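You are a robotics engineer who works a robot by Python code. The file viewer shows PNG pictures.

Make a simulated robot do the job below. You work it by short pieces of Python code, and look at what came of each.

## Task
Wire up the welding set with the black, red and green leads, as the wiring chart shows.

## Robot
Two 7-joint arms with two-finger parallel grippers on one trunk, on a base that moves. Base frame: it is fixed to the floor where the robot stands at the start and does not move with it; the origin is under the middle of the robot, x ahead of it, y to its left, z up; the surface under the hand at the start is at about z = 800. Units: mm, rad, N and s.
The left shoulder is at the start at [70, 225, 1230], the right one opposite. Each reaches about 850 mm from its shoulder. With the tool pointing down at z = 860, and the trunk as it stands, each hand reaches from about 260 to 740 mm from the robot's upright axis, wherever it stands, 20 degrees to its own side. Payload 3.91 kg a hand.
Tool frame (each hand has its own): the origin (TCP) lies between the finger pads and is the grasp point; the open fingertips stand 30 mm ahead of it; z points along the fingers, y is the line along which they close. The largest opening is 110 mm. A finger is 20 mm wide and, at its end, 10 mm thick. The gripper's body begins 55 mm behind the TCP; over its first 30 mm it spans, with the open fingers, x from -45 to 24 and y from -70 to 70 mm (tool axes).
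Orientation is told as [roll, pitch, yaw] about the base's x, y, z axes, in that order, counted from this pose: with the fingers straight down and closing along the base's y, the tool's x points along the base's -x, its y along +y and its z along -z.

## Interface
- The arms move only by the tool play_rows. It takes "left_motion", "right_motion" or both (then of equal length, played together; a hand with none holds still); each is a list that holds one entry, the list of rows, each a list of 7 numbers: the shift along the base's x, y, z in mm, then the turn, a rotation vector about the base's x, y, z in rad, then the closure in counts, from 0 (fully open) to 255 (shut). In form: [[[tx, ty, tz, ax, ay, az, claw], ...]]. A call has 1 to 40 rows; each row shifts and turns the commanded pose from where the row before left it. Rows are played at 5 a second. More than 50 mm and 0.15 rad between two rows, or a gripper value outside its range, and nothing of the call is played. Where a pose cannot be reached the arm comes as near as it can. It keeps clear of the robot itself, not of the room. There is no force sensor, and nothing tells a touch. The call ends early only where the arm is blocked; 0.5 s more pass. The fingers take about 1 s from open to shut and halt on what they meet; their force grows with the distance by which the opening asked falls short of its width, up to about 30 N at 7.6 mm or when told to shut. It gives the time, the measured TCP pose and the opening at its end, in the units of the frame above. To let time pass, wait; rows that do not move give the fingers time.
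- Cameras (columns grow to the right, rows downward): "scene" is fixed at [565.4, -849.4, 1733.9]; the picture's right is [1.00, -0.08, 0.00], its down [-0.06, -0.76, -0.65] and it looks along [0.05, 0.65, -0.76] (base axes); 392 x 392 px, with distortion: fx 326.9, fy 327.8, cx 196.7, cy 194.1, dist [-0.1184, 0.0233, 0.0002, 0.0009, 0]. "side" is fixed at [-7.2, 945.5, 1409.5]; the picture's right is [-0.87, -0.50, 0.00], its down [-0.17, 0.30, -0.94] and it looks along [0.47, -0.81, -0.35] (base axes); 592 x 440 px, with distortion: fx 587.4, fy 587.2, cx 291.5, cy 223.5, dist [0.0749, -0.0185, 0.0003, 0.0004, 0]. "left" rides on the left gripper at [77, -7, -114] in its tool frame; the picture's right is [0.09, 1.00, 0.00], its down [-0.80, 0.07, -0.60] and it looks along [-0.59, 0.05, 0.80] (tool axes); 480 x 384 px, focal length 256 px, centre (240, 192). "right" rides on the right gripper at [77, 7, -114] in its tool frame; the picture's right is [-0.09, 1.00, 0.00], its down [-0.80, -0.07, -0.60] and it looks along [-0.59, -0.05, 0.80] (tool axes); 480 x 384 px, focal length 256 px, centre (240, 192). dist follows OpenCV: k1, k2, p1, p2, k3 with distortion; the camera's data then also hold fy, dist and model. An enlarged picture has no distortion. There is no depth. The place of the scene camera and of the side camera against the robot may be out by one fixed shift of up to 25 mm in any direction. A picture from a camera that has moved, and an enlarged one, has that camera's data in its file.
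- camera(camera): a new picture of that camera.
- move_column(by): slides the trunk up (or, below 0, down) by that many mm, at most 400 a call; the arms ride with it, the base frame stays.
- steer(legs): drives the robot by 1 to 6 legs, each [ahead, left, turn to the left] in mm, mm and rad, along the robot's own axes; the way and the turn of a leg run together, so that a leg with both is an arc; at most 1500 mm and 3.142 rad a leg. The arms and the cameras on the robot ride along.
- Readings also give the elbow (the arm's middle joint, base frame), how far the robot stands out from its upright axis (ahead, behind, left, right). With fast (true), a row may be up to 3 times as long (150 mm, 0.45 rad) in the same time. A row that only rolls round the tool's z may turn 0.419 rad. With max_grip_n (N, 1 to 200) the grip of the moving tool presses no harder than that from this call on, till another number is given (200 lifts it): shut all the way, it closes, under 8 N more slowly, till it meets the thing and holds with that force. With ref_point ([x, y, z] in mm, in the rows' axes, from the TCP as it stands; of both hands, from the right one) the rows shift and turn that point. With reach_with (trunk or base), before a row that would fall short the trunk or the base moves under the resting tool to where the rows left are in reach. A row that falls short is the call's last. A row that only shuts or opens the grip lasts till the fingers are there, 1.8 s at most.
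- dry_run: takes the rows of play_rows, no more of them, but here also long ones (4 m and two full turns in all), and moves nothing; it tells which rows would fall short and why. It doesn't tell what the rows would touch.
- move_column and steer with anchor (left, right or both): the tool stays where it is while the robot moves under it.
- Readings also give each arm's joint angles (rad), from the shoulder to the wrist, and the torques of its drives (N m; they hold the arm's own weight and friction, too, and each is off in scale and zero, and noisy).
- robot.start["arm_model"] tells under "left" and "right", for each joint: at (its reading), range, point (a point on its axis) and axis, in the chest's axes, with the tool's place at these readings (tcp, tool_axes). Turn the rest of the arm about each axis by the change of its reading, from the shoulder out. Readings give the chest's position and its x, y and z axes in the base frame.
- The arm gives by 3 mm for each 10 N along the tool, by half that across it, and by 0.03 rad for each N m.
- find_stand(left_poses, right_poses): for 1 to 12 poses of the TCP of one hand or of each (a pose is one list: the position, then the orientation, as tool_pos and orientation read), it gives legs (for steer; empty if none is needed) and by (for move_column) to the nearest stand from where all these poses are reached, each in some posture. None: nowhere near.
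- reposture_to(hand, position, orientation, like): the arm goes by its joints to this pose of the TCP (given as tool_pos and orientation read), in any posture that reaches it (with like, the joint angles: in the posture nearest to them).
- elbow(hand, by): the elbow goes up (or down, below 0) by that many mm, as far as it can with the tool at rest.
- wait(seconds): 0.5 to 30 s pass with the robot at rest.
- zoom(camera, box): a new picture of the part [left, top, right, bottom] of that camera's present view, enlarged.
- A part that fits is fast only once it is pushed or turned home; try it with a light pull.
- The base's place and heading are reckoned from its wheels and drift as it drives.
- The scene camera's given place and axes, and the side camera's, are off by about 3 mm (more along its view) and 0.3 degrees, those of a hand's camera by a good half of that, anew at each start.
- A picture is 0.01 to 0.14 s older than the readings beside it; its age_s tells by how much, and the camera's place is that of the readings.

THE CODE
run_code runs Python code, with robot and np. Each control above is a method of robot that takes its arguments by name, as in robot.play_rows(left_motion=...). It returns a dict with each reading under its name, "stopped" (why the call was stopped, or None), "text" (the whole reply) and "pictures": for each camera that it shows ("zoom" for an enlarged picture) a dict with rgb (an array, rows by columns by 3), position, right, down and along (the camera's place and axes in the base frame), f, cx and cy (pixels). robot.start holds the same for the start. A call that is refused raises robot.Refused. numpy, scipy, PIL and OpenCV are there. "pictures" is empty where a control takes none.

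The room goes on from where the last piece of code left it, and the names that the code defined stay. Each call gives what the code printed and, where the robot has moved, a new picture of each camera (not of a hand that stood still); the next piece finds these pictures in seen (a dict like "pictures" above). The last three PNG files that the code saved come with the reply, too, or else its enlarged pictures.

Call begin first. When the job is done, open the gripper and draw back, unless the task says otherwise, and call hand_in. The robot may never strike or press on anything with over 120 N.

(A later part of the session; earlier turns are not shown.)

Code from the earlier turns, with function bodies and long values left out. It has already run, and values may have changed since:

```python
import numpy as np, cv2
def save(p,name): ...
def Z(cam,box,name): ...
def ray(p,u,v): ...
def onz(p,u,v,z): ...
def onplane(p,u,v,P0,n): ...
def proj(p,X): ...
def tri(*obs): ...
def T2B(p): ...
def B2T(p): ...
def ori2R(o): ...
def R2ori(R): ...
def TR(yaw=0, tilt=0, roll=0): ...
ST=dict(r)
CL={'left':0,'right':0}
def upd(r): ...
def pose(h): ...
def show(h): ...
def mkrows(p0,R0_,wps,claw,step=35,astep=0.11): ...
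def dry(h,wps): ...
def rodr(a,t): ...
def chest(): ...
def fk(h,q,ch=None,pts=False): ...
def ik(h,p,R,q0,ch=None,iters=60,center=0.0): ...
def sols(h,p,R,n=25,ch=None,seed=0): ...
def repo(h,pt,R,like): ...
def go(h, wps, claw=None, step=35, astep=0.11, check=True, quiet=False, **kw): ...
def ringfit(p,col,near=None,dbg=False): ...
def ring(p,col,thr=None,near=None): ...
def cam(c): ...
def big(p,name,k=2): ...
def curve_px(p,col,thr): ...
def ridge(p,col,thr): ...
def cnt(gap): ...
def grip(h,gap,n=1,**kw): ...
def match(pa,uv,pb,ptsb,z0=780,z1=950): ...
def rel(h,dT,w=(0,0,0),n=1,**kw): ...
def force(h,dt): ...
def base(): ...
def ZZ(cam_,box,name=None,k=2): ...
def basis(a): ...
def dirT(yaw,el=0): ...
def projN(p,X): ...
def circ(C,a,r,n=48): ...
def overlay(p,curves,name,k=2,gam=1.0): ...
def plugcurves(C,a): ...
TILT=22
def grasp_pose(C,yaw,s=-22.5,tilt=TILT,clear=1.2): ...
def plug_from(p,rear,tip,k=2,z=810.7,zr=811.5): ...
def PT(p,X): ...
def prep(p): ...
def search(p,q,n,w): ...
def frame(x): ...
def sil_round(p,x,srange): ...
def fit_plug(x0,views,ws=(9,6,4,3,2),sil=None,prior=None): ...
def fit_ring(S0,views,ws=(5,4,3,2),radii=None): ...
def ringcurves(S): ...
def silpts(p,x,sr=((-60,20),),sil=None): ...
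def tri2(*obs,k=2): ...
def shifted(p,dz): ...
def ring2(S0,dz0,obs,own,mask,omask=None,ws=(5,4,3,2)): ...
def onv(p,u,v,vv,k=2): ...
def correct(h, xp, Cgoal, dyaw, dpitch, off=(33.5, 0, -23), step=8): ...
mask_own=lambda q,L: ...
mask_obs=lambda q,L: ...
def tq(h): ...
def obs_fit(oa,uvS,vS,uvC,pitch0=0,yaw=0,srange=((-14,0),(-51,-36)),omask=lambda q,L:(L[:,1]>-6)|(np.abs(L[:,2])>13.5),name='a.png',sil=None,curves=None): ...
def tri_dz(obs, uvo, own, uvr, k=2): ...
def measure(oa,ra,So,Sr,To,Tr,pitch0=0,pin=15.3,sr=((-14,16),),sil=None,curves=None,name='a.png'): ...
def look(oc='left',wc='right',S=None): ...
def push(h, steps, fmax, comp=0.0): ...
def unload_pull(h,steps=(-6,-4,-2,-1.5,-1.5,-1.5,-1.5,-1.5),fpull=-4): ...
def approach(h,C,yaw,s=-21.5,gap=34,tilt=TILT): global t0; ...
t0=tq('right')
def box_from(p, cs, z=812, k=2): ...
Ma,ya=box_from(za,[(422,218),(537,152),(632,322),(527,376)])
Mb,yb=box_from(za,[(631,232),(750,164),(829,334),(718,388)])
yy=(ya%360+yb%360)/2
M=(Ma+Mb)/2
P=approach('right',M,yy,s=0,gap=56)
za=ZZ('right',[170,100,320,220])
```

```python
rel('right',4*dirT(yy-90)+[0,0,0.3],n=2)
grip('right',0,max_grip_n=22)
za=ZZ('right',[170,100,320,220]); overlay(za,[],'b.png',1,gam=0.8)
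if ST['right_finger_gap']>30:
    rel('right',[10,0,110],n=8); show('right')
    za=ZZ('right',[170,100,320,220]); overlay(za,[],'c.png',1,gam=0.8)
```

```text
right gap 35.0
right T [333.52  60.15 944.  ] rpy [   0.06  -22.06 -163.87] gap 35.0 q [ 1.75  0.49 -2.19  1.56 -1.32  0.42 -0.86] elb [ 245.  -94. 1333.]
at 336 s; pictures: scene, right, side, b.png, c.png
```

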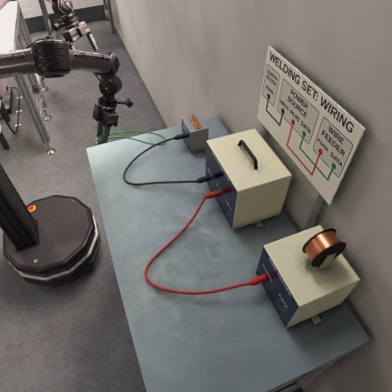

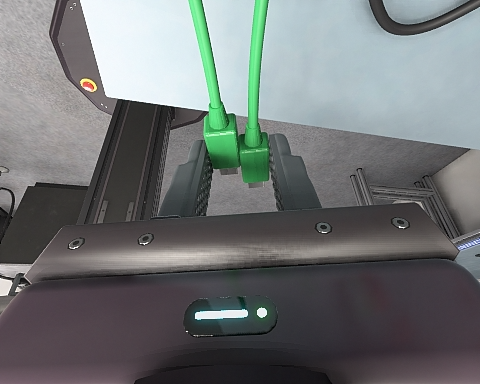

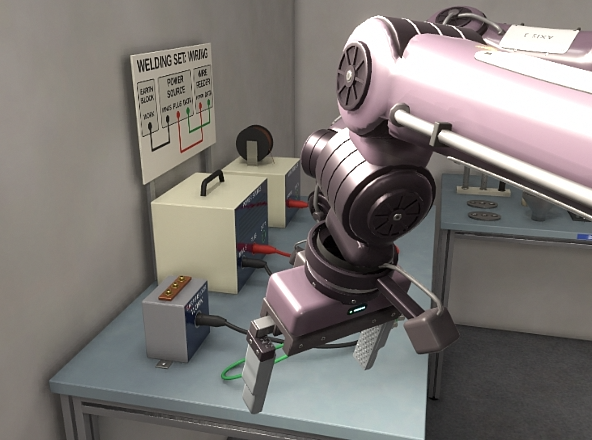

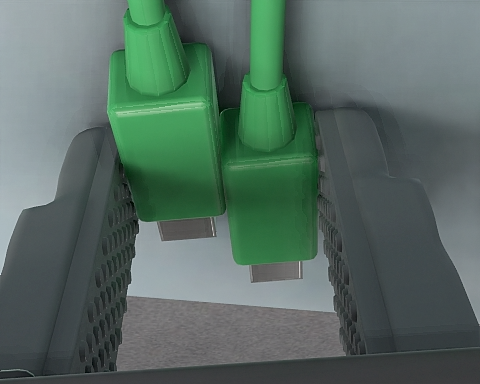

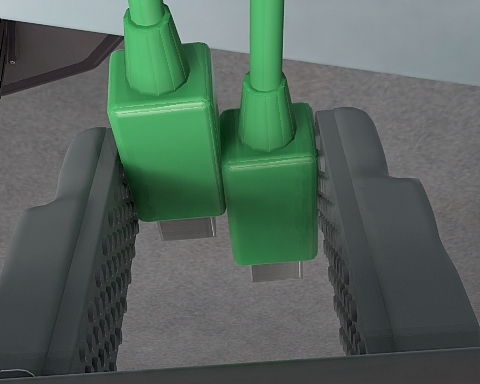

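```python
upd(robot.move_column(by=135)); show('right'); print(base())
rel('right',[0,0,30],n=3)
a=Z('scene',[60,60,230,230],'a.png')
```

```text
right T [ 333.46   59.95 1077.1 ] rpy [   0.06  -22.06 -163.98] gap 35.0 q [ 1.76  0.48 -2.2   1.58 -1.31  0.43 -0.85] elb [ 245.  -91. 1469.]
(array([-101.1,  254.3]), 0.004, 1429.3)
at 342 s; pictures: scene, right, left, side, a.png
```

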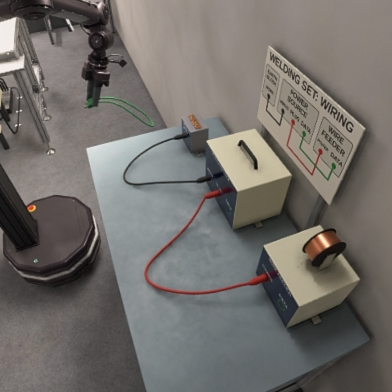

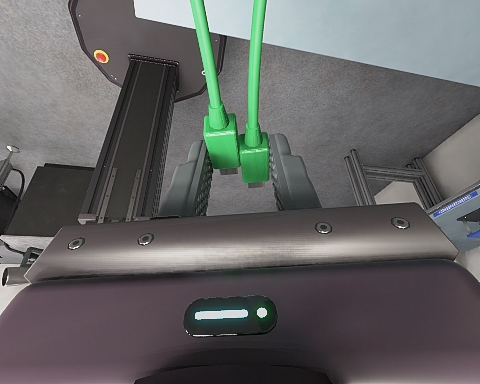

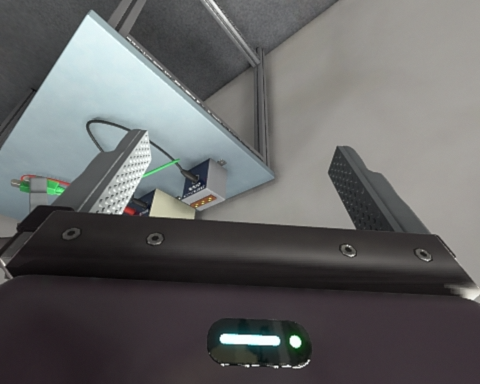

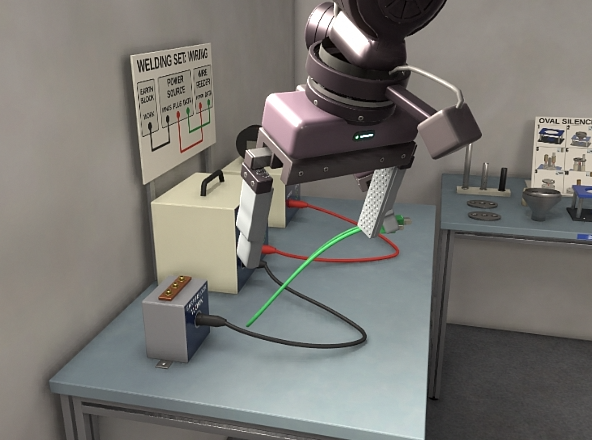

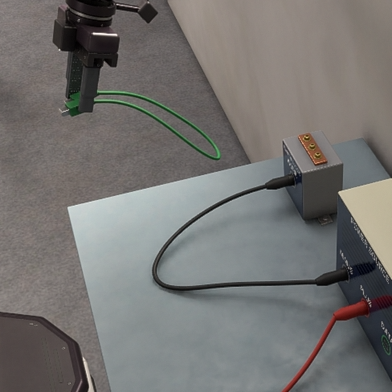

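```python
r=go('right',[([350,50,1105],TR(150,TILT)),([400,40,1105],TR(100,TILT)),([460,30,1105],TR(50,TILT)),([490,30,1105],TR(0,TILT))],step=15,astep=0.07)
if r:
    upd(robot.steer(legs=[[0,-400,0]])); print(base()); show('right')
```

```text
right T [ 489.57   32.07 1104.2 ] rpy [ -0.11 -21.83  -0.46] gap 35.0 q [ 1.48  0.82 -1.68  1.6  -1.1  -0.34  2.3 ] elb [ 193. -173. 1408.]
(array([ -96.4, -146.7]), 0.001, 1429.4)
right T [ 488.18 -372.92 1103.8 ] rpy [ -0.11 -21.89  -0.34] gap 35.0 q [ 1.48  0.82 -1.68  1.6  -1.11 -0.34  2.3 ] elb [ 191. -571. 1410.]
at 371 s; pictures: scene, right, left, side
```

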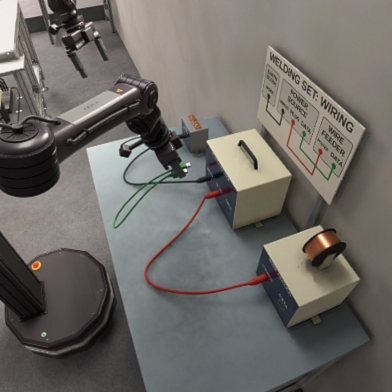

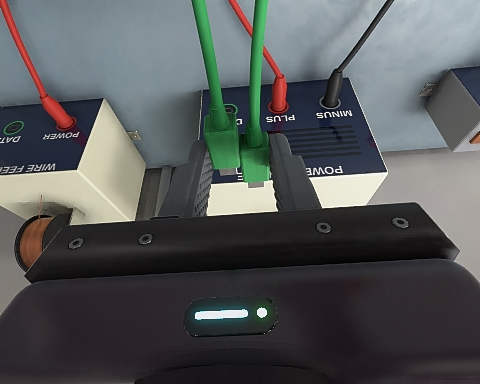

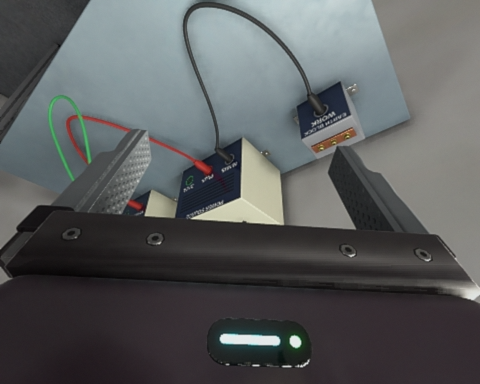

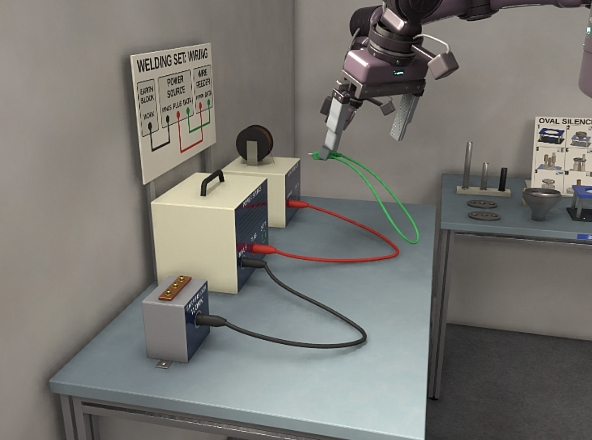

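```python
upd(robot.steer(legs=[[30,-430,0]])); print(base()); show('right')
p=B2T(pose('right')[0])
go('right',[([560,-800,1090],TR(0,TILT))],step=15)
upd(robot.move_column(by=-140)); show('right')
go('right',[([565,-800,880],TR(0,TILT))],step=12)
a=Z('side',[270,160,450,290],'a.png')
```

```text
(array([ -69.1, -575.4]), 0.001, 1430.2)
right T [ 519.22 -802.95 1104.9 ] rpy [ -0.23 -21.83  -0.4 ] gap 35.0 q [ 1.48  0.82 -1.68  1.6  -1.11 -0.34  2.3 ] elb [  218. -1007.  1409.]
right T [ 558.68 -800.35 1090.  ] rpy [  0.4  -22.    -0.17] gap 35.0 q [ 1.45  0.72 -1.68  1.4  -1.05 -0.29  2.19] elb [ 238. -980. 1400.]
right T [ 557.84 -799.68  950.9 ] rpy [  0.4  -22.    -0.17] gap 35.0 q [ 1.46  0.72 -1.7   1.4  -1.05 -0.28  2.2 ] elb [ 240. -980. 1262.]
right T [ 564.83 -800.71  877.9 ] rpy [ -0.52 -22.06   0.11] gap 35.0 q [ 1.33  0.64 -1.73  1.24 -0.89 -0.3   2.11] elb [ 248. -962. 1225.]
at 397 s; pictures: scene, right, left, side, a.png
```

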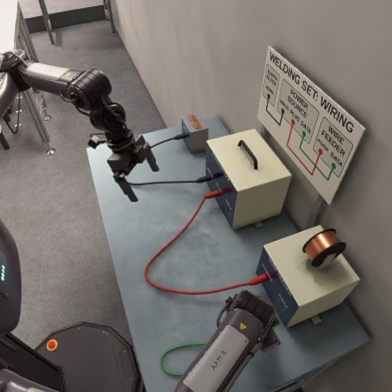

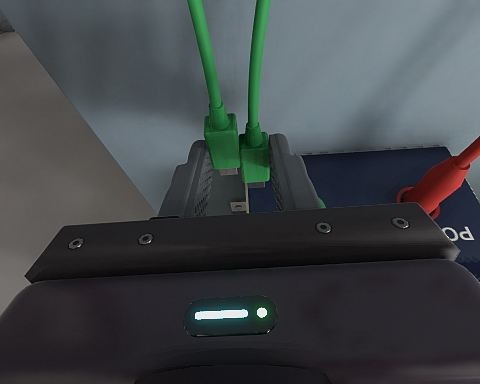

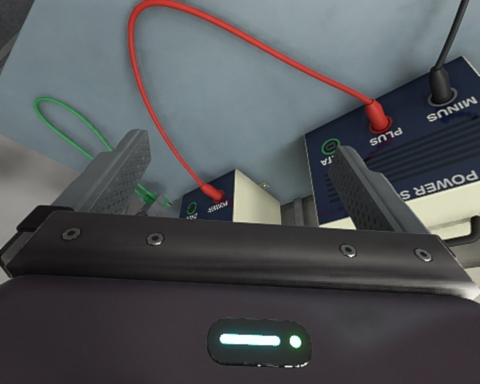

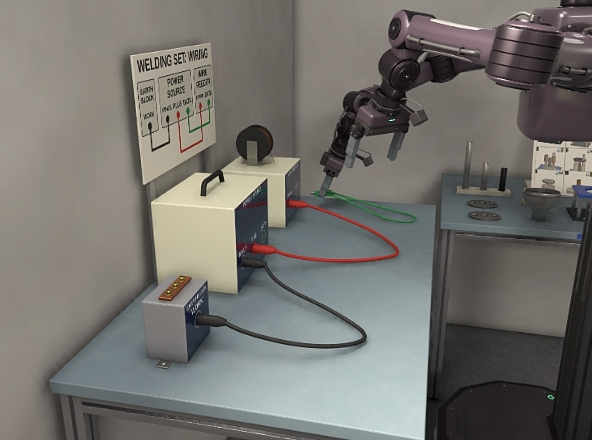

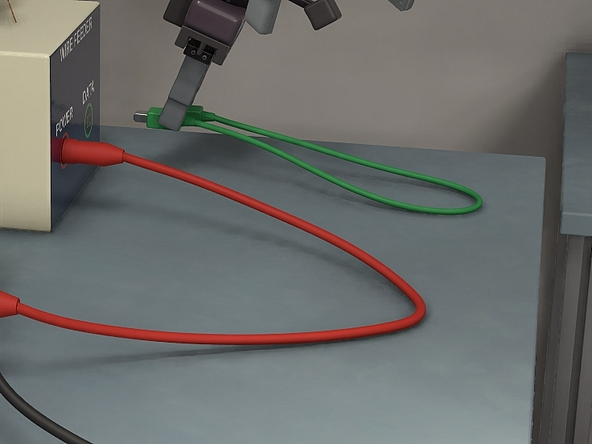

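```python
t0=tq('right')
go('right',[([560,-800,845],TR(0,TILT))],step=12)
rel('right',[0,0,834.3-B2T(pose('right')[0])[2]],n=3); show('right'); print(force('right',tq('right')-t0))
grip('right',70,max_grip_n=200)
go('right',[([545,-800,890],TR(0,TILT))],step=15)
upd(robot.wait(seconds=0.5))
za=ZZ('right',[140,0,340,170],'a.png')
```

```text
right T [ 560.94 -799.77  845.7 ] rpy [  0.06 -22.06   0.  ] gap 35.0 q [ 1.28  0.61 -1.77  1.2  -0.81 -0.3   2.09] elb [ 248. -957. 1212.]
right T [ 559.16 -799.45  835.3 ] rpy [  0.06 -22.06   0.  ] gap 35.0 q [ 1.26  0.6  -1.77  1.17 -0.78 -0.29  2.08] elb [ 247. -952. 1208.]
[-2.18 -0.78  0.77]
right gap 70.2
right T [ 545.32 -802.86  890.1 ] rpy [ -0.11 -22.06   0.  ] gap 70.2 q [ 1.33  0.71 -1.71  1.36 -0.92 -0.34  2.15] elb [ 237. -979. 1234.]
at 404 s; pictures: scene, right, side, a.png
```

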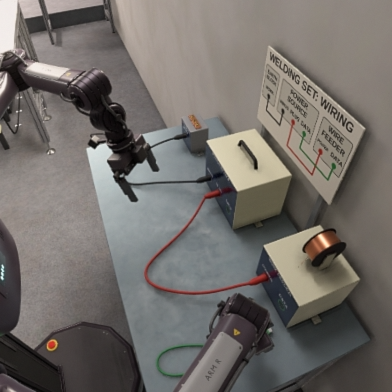

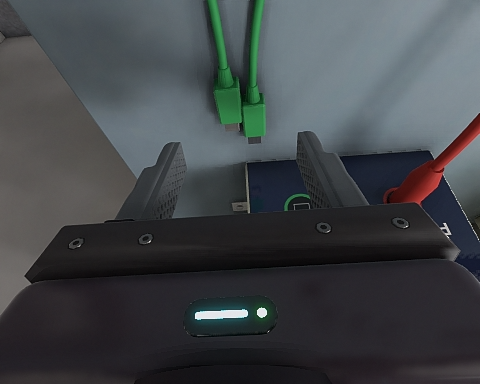

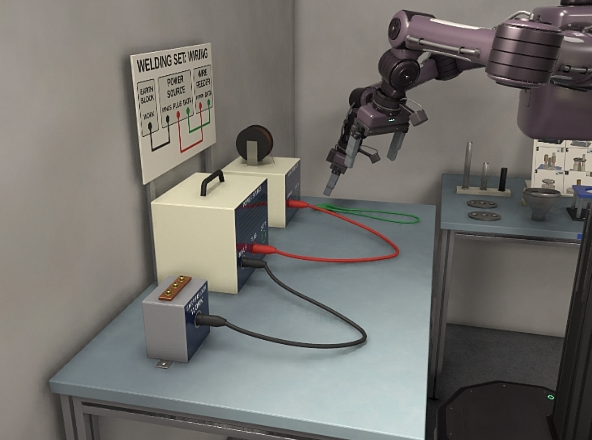

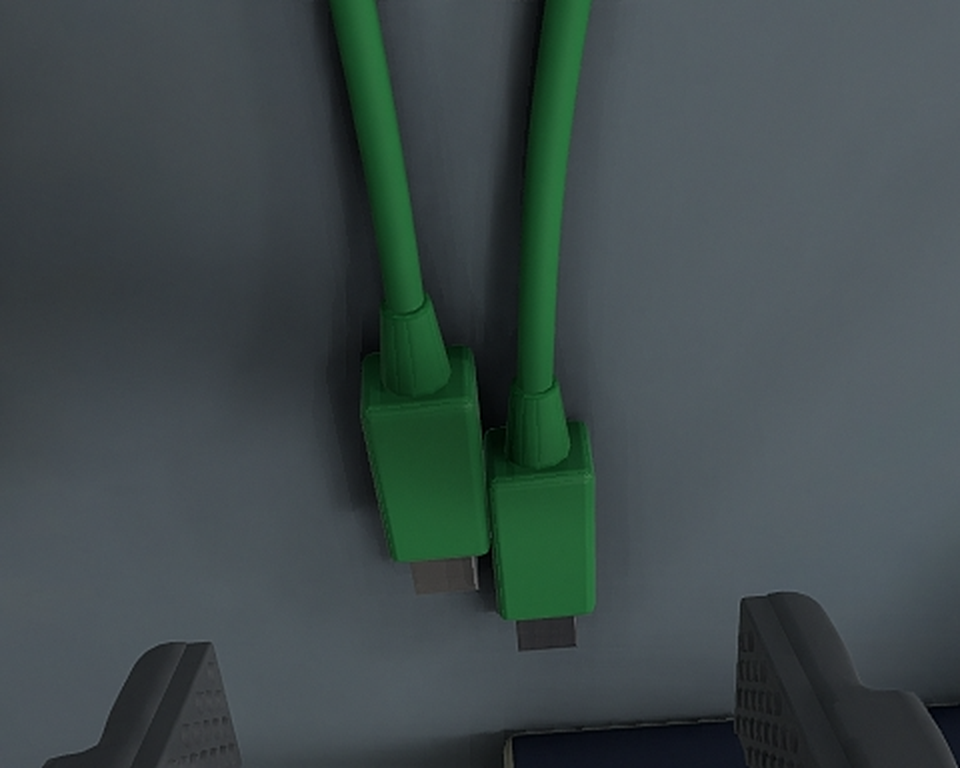

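```python
go('right',[([460,-803,900],TR(0,5))],step=20)
upd(robot.wait(seconds=0.5))
rg=cam('right'); pts=ridge(rg,'g',15)
X=np.array([B2T(onz(rg,u+0.5,v+0.5,803)) for u,v in pts if v<205])
for u in range(400,560,20):
    s=X[np.abs(X[:,0]-u)<2]
    if len(s): print(u,s[:,1].min().round(1),s[:,1].max().round(1))
big(rg,'a.png')
```

```text
right T [ 459.69 -801.48  899.5 ] rpy [ 0.17 -4.76 -0.17] gap 70.2 q [ 1.38  0.75 -1.7   1.49 -1.24 -0.17  2.3 ] elb [ 230. -989. 1243.]
400 -816.8 -751.7
420 -814.9 -760.4
440 -814.9 -767.7
460 -815.0 -774.6
480 -813.2 -781.5
500 -811.7 -785.6
520 -811.8 -789.2
540 -810.7 -787.9
at 406 s; pictures: scene, right, side, a.png
```

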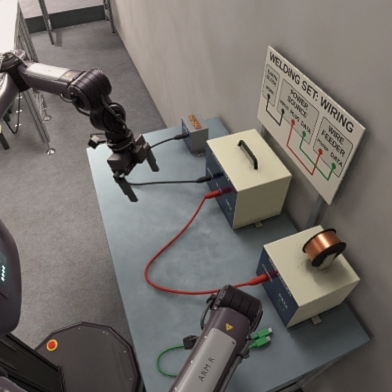

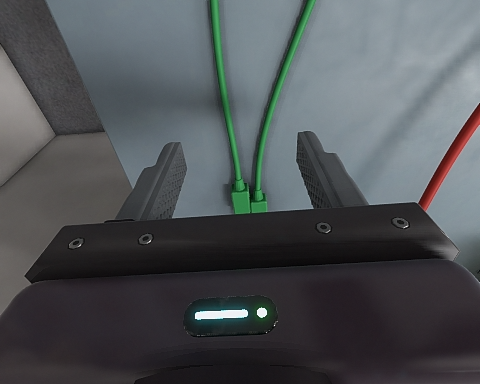

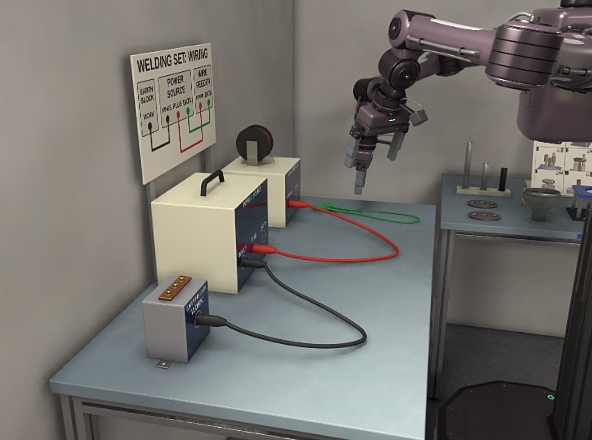

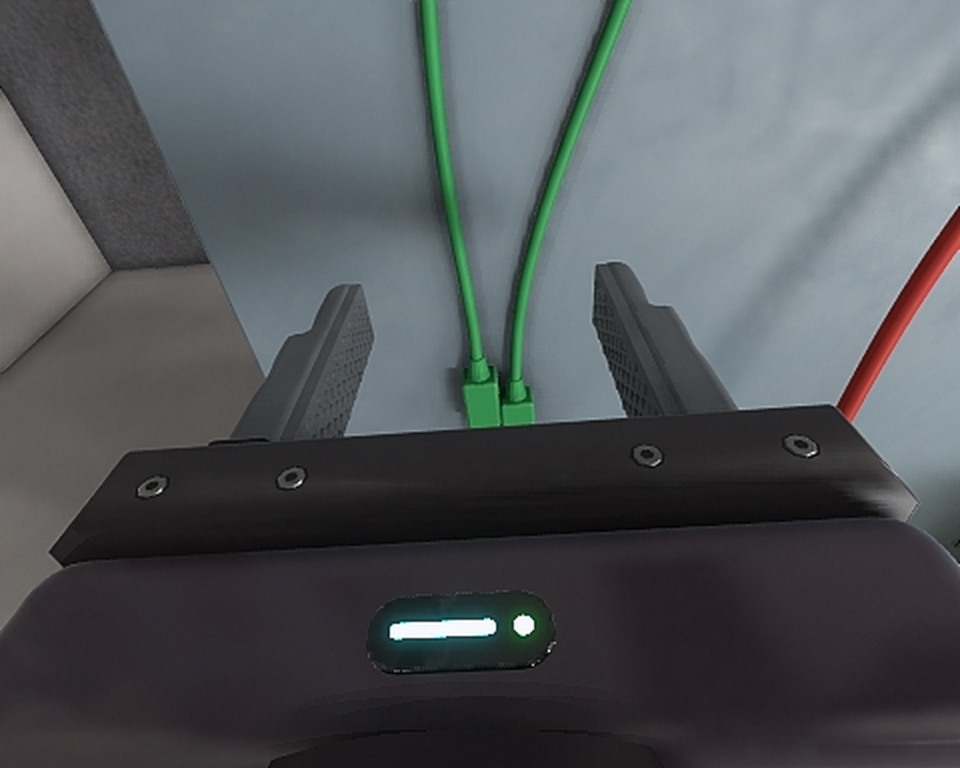

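```python
grip('right',2,max_grip_n=200)
go('right',[([453,-793,850],TR(0,0))],step=20)
upd(robot.wait(seconds=0.5)); t0=tq('right')
rel('right',np.array([453,-793,832.5])-B2T(pose('right')[0]),n=3); show('right'); print(force('right',tq('right')-t0))
a=Z('right',[150,60,330,210],'a.png')
def slide(h,dT,gap,n):
    c0=CL[h]; c1=cnt(gap); d=T2B(dT)/n
    upd(robot.play_rows(**{h+'_motion':[[[*map(float,d),0,0,0,int(round(c0+(c1-c0)*(i+1)/n))] for i in range(n)]]})); CL[h]=c1
slide('right',[0,0,0],20,3)
slide('right',[55,-2,0],42,8); upd(robot.wait(seconds=0.5)); show('right')
b=Z('right',[150,60,330,220],'b.png')
```

```text
right gap 1.6
right T [ 453.52 -793.08  850.9 ] rpy [ 0.29  0.17 -0.06] gap 1.6 q [ 1.3   0.64 -1.73  1.32 -1.2  -0.13  2.24] elb [ 242. -963. 1222.]
right T [ 453.5  -791.72  830.6 ] rpy [ 0.23  0.11 -0.11] gap 1.6 q [ 1.26  0.62 -1.74  1.28 -1.16 -0.13  2.22] elb [ 242. -957. 1211.]
[ 0.53  0.94 -2.78]
right T [ 508.55 -794.26  831.5 ] rpy [ 0.29  0.23 -0.17] gap 41.9 q [ 1.28  0.45 -1.75  0.94 -1.17 -0.03  2.07] elb [ 268. -914. 1212.]
at 418 s; pictures: scene, right, side, a.png, b.png
```

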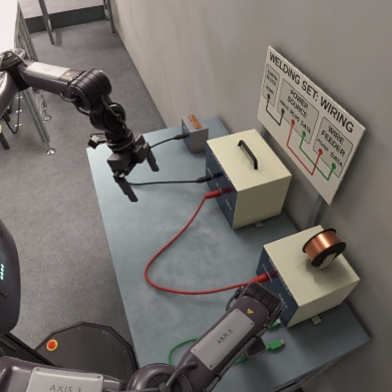

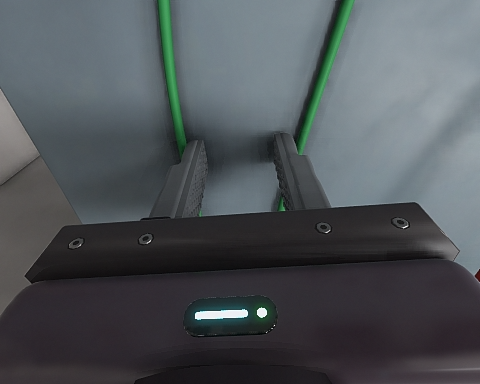

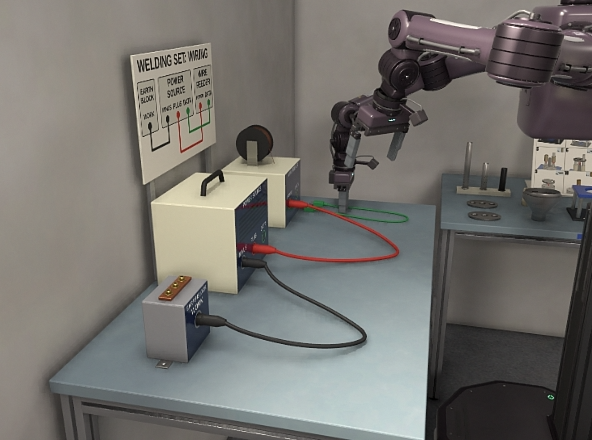

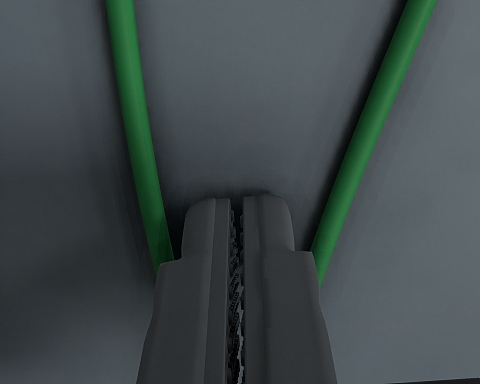

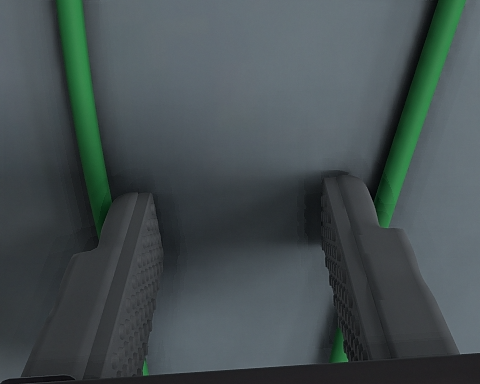

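```python
rel('right',[0,0,0.7])
slide('right',[0,0,0],25,3)
rel('right',[0,0,50],n=3)
go('right',[([560,-800,890],TR(0,TILT))],step=20,claw=cnt(70))
upd(robot.wait(seconds=0.5))
za=ZZ('right',[140,30,340,200]); overlay(za,[],'a.png',gam=0.7)
```

```text
right T [ 559.36 -801.59  889.4 ] rpy [  0.46 -22.     0.  ] gap 70.2 q [ 1.35  0.67 -1.73  1.3  -0.91 -0.3   2.13] elb [ 240. -966. 1232.]
at 423 s; pictures: scene, right, side, a.png
```

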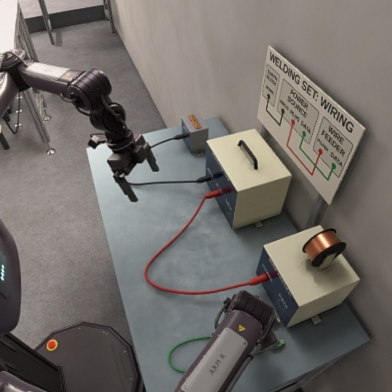

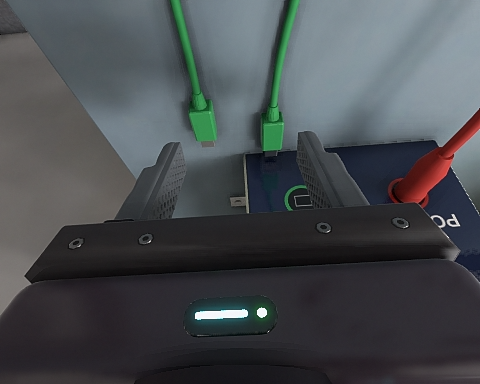

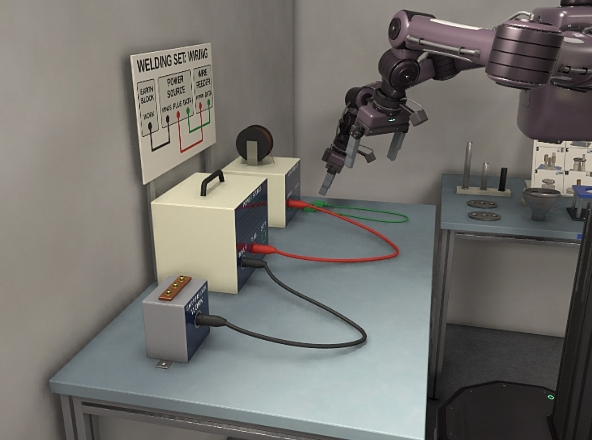

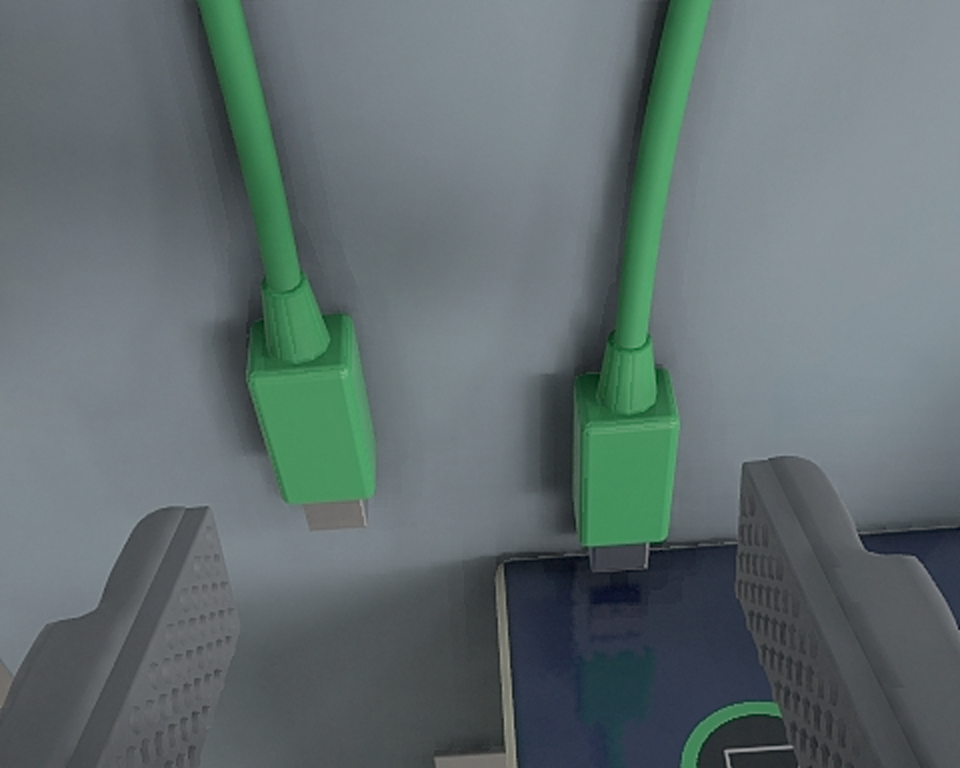

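```python
Ml,yl=box_from(za,[(580,427),(679,418),(668,541),(581,547)])
Mr,yr=box_from(za,[(249,378),(348,368),(370,496),(283,504)])
Ml[2]=809
P=approach('right',Ml,yl,s=-5,gap=32)
rel('right',P-B2T(pose('right')[0]),n=3); upd(robot.wait(seconds=0.5)); show('right'); print(force('right',tq('right')-t0))
zc=ZZ('right',[195,115,295,220]); overlay(zc,[],'b.png',2,gam=0.7)
zb=ZZ('side',[280,170,350,222],'c.png',1)
```

```text
centre [ 611.04 -774.75  812.  ] yaw -0.1 len 33.0 w 17.7 17.7
centre [ 592.07 -831.4   812.  ] yaw -2.3 len 30.8 w 16.9 16.8
[ 596.03 -774.73  833.76]
right T [ 597.01 -774.47  855.3 ] rpy [ -0.17 -21.6    0.  ] gap 32.5 q [ 1.3   0.46 -1.76  0.99 -0.85 -0.23  2.07] elb [ 267. -913. 1216.]
right T [ 595.67 -775.12  832.8 ] rpy [ -0.17 -21.72   0.  ] gap 32.5 q [ 1.26  0.43 -1.76  0.93 -0.81 -0.23  2.05] elb [ 271. -903. 1202.]
[ 0.55  0.5  -0.2 ]
at 427 s; pictures: scene, right, side, b.png, c.png
```

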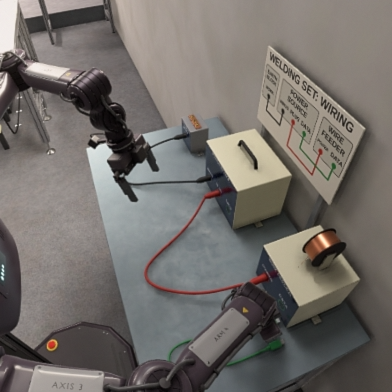

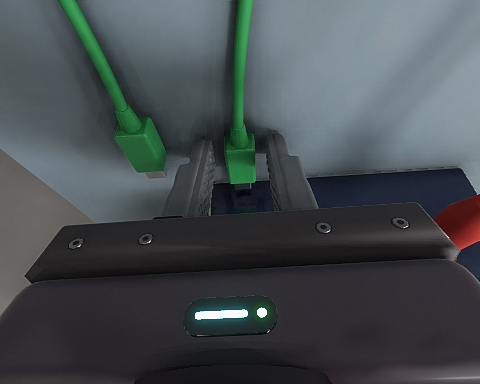

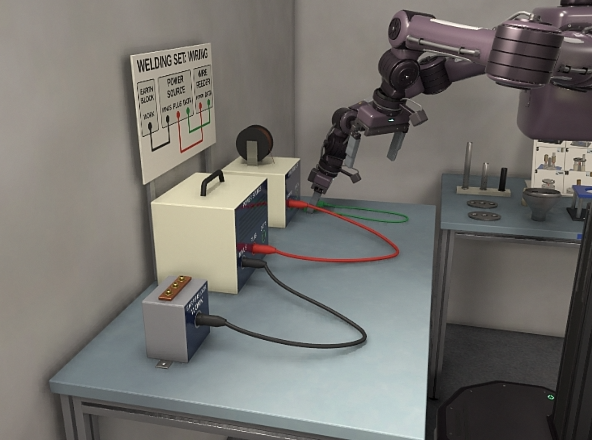

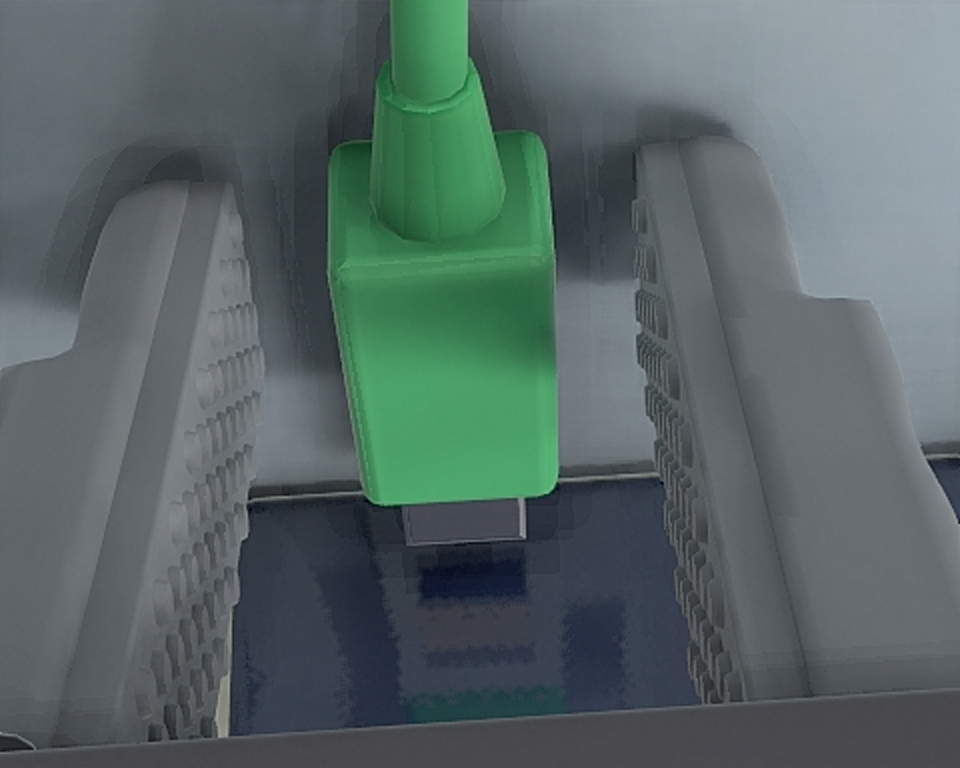

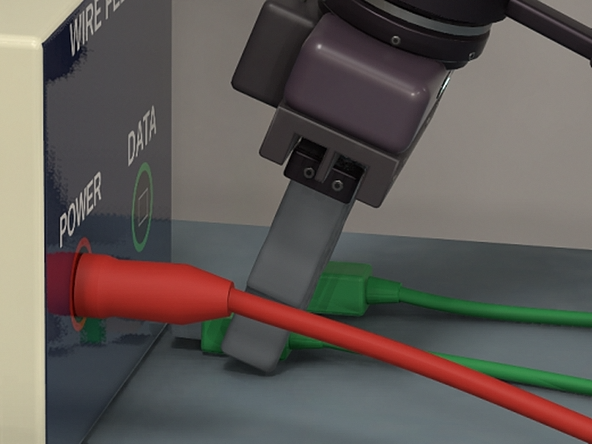

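```python
grip('right',0,max_grip_n=200)
go('right',[([580,-770,870],TR(0,TILT)),([560,-740,940],TR(3,TILT)),([545,-640,945],TR(10,TILT))],step=14)
a=Z('side',[270,160,450,290],'a.png')
b=Z('scene',[130,230,300,392],'b.png')
```

```text
right gap 16.8
right T [ 546.45 -638.51  943.5 ] rpy [ -0.06 -22.29   9.97] gap 16.8 q [ 1.42  0.38 -1.68  1.32 -1.08 -0.36  2.26] elb [ 284. -888. 1248.]
at 431 s; pictures: scene, right, side, a.png, b.png
```

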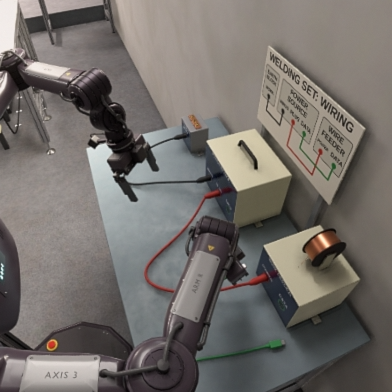

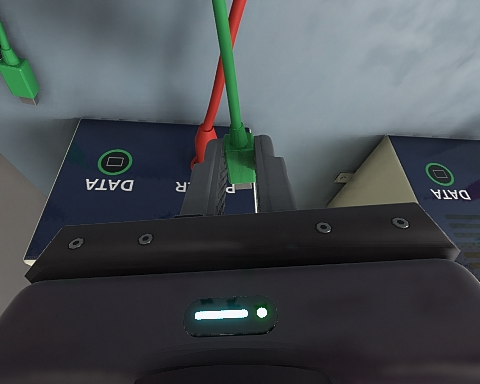

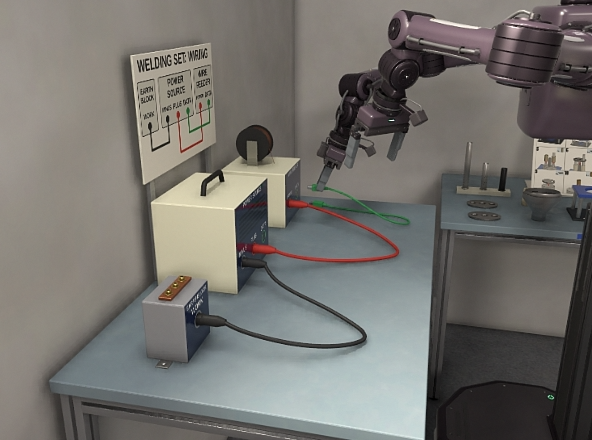

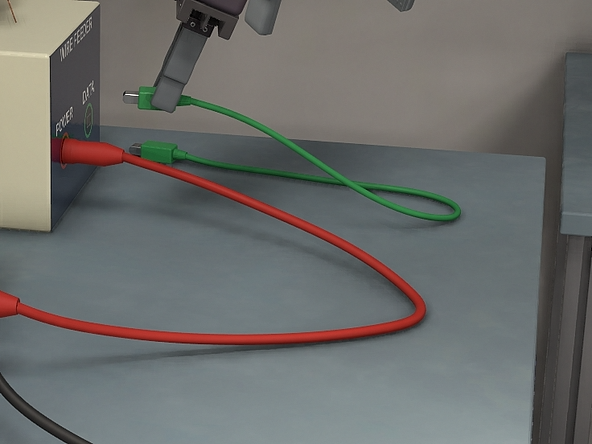

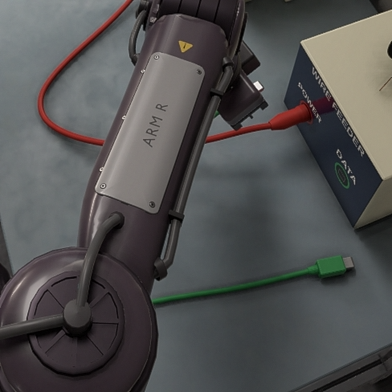

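```python
upd(robot.steer(legs=[[12,130,0]])); print(base()); show('right')
a=Z('side',[260,150,450,290],'a.png')
upd(robot.steer(legs=[[0,100,0]])); print(base()); show('right')
upd(robot.steer(legs=[[0,45,0]],anchor='right')); print(base()); show('right')
b=Z('side',[260,150,450,290],'b.png')
```

```text
(array([ -55.8, -443.5]), 0.003, 1292.9)
right T [ 556.74 -504.83  944.2 ] rpy [ -0.11 -22.17   9.97] gap 16.8 q [ 1.42  0.38 -1.68  1.32 -1.08 -0.36  2.26] elb [ 295. -757. 1248.]
(array([ -57. , -339.4]), -0.002, 1292.8)
right T [ 557.25 -405.58  944.4 ] rpy [ -0.17 -22.29   9.85] gap 16.8 q [ 1.42  0.38 -1.68  1.32 -1.08 -0.36  2.26] elb [ 294. -659. 1248.]
(array([ -59.8, -290.9]), -0.003, 1293.9)
right T [ 556.54 -407.98  943.1 ] rpy [  0.06 -22.35   9.68] gap 16.8 q [ 1.42  0.5  -1.67  1.38 -1.06 -0.35  2.2 ] elb [ 281. -649. 1250.]
at 437 s; pictures: scene, right, left, side, a.png, b.png
```

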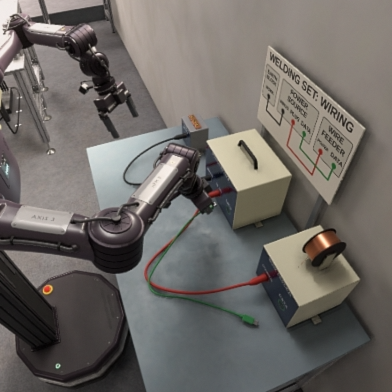

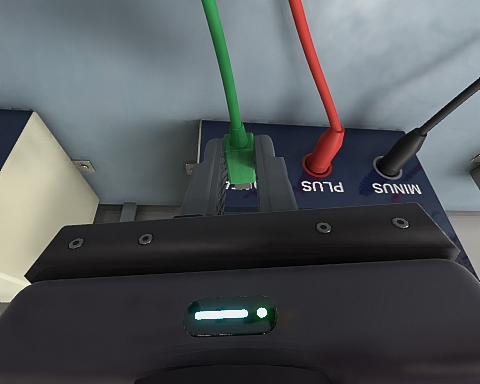

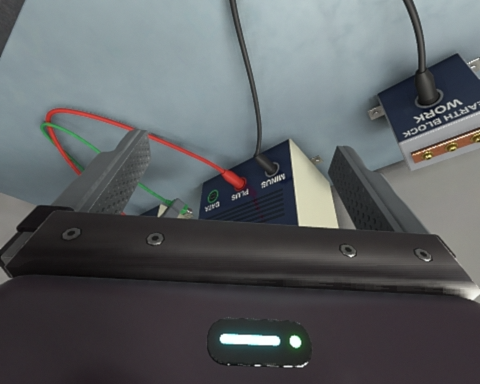

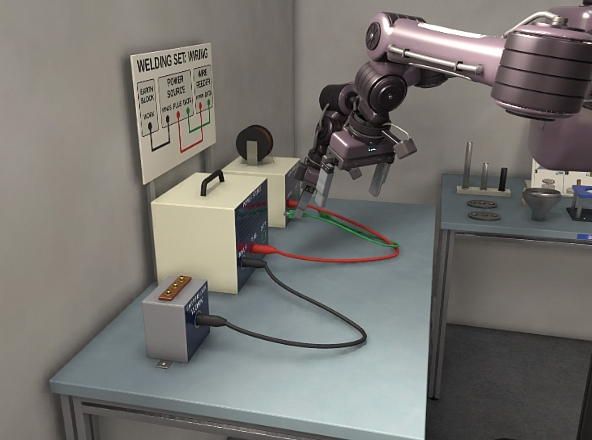

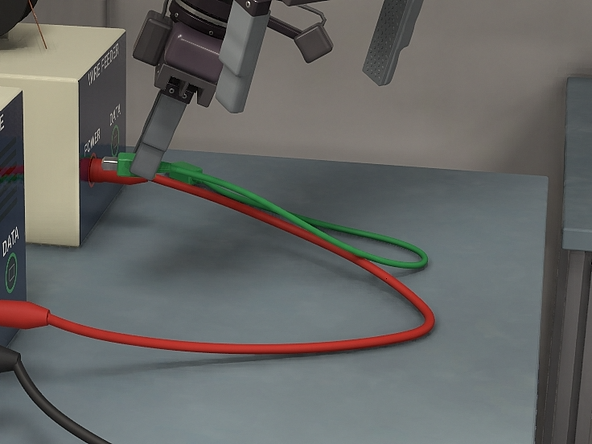

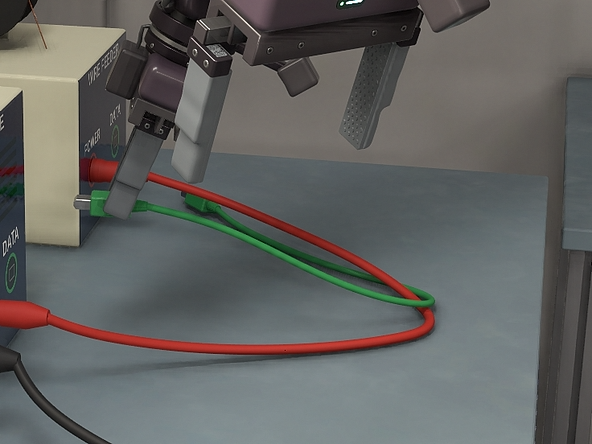

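```python
go('right',[([575,-402,884],TR(0,TILT))],step=12)
tgt=np.array([642,-402,858.])
Po=tgt-dirT(-62)*150+[0,0,52]; print(Po)
go('left',[([530,-220,1010],TR(-58,40)),(Po,TR(-62,38))],claw=0,step=25)
upd(robot.wait(seconds=0.5))
oa=ZZ('left',[175,145,275,225]); overlay(oa,[],'a.png',gam=0.6)
ra=ZZ('right',[195,115,295,220]); overlay(ra,[],'b.png',gam=0.55)
```

```text
right T [ 574.4 -401.9  884.1] rpy [ -0.4  -22.17   0.29] gap 16.8 q [ 1.31  0.36 -1.68  1.15 -0.99 -0.41  2.26] elb [ 288. -610. 1218.]
[ 571.58 -269.56  910.  ]
left T [ 572.21 -268.49  909.5 ] rpy [  0.34 -38.16 -62.22] gap 110.0 q [ 1.33  0.47 -1.77  1.22 -0.58  0.11  1.25] elb [ 285.   46. 1224.]
at 443 s; pictures: scene, right, left, side, a.png, b.png
```

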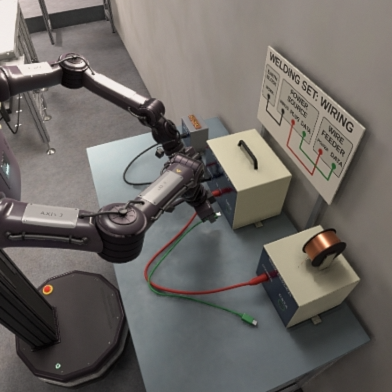

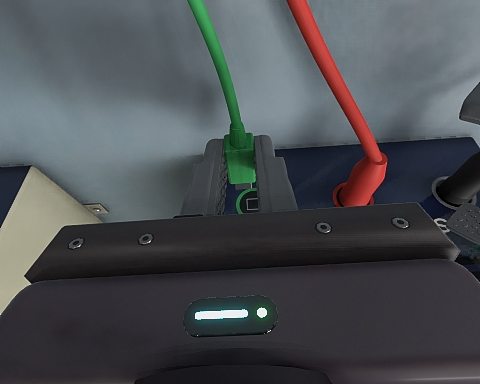

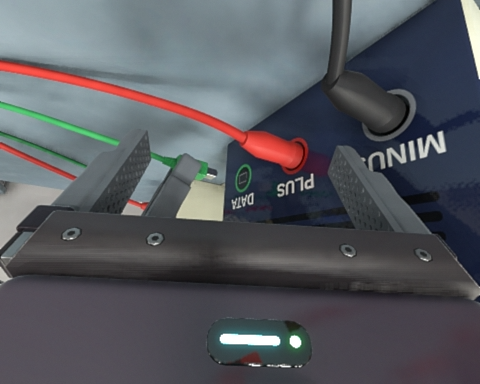

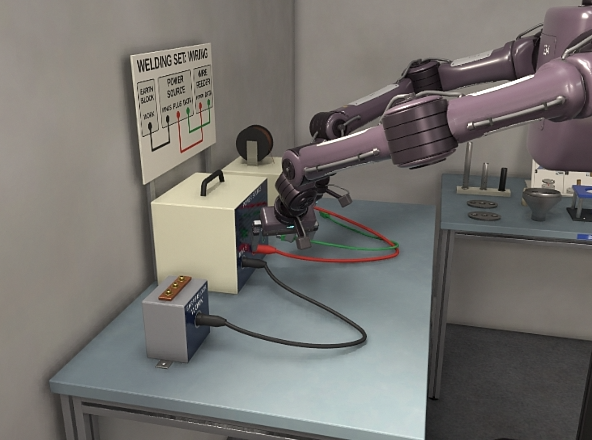

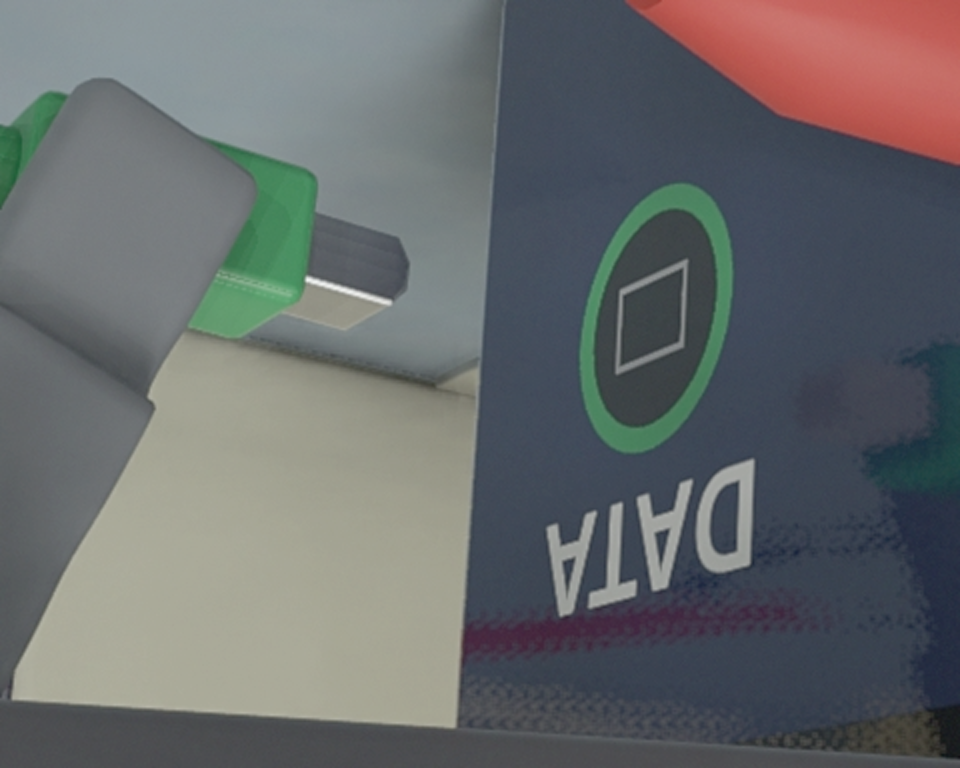

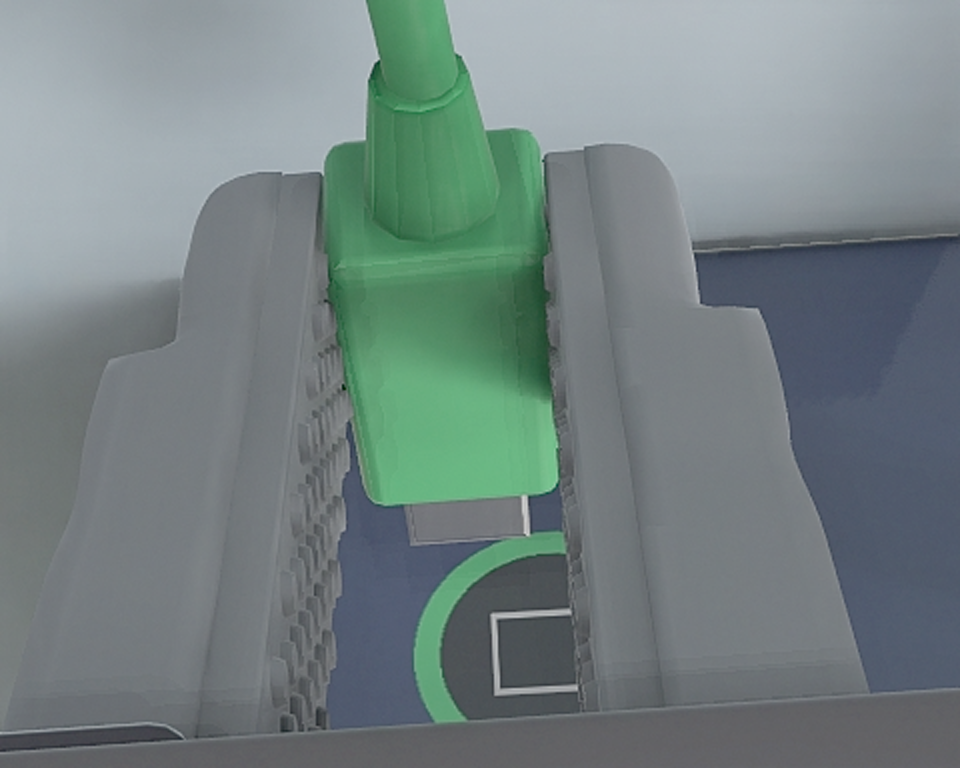

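```python
Sb,d1=tri_dz(oa,(621,290),ra,(493,615)); St,d2=tri_dz(oa,(617,373),ra,(497,693)); print(Sb,St,d1,d2)
S=(Sb+St)/2+[0,7,0]; print('S',S,'check',PT(oa,S)*2,PT(oa,S+[0,7,5])*2)
Tn,d3=tri_dz(oa,(391,303),ra,(529,535)); Tf,d4=tri_dz(oa,(345,329),ra,(412,545)); print(Tn,Tf,d3,d4)
vn=Tn[1]
for uv in [(307,278),(391,301),(398,237),(318,212),(408,268),(405,290)]: print(uv,onv(oa,*uv,vn))
vb=(Tn[1]+Tf[1])/2+9
for uv in [(205,138),(312,170),(218,276),(298,298),(60,92)]: print(uv,onv(oa,*uv,vb))
```

```text
[ 653.84 -404.21  853.97] [ 653.87 -404.17  864.77] 3.913542545382711 4.2616267135827
S [ 653.85 -397.19  859.37] check [649.56 317.51] [679.41 343.16]
[ 620.14 -398.99  864.56] [ 620.05 -410.85  864.71] 4.203122737534727 4.023536155692909
(307, 278) [ 609.53 -398.99  863.96]
(391, 301) [ 620.12 -398.99  864.32]
(398, 237) [ 620.37 -398.99  856.47]
(318, 212) [ 610.16 -398.99  855.89]
(408, 268) [ 621.94 -398.99  859.89]
(405, 290) [ 621.78 -398.99  862.61]
(205, 138) [ 594.73 -395.92  851.93]
(312, 170) [ 607.66 -395.92  852.39]
(218, 276) [ 597.8  -395.92  867.25]
(298, 298) [ 607.35 -395.92  867.63]
(60, 92) [ 578.1  -395.92  851.05]
at 443 s; pictures: none, as the robot has not moved
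```

```python
S=np.array([653.85,-396.95,859.37])
xp=np.array([608,-404.9,859.9,0,2.3])
xg=correct('right',xp,S-[18.5,0,0],0,-1.8,off=(31,0,-24.5))
rel('right',[0,0,0],np.radians([0.5,0,0])); upd(robot.wait(seconds=0.5)); show('right')
oa,ra=look(S=S)
```

```text
right T [ 604.02 -395.24  884.5 ] rpy [  0.29 -20.11   0.06] gap 16.8 q [ 1.31  0.25 -1.66  0.93 -1.   -0.32  2.18] elb [ 295. -577. 1216.]
right T [ 604.63 -394.59  884.2 ] rpy [  0.29 -20.11   0.06] gap 16.8 q [ 1.31  0.25 -1.66  0.92 -1.   -0.31  2.17] elb [ 297. -574. 1216.]
at 446 s; pictures: scene, right, side, a.png, b.png
```

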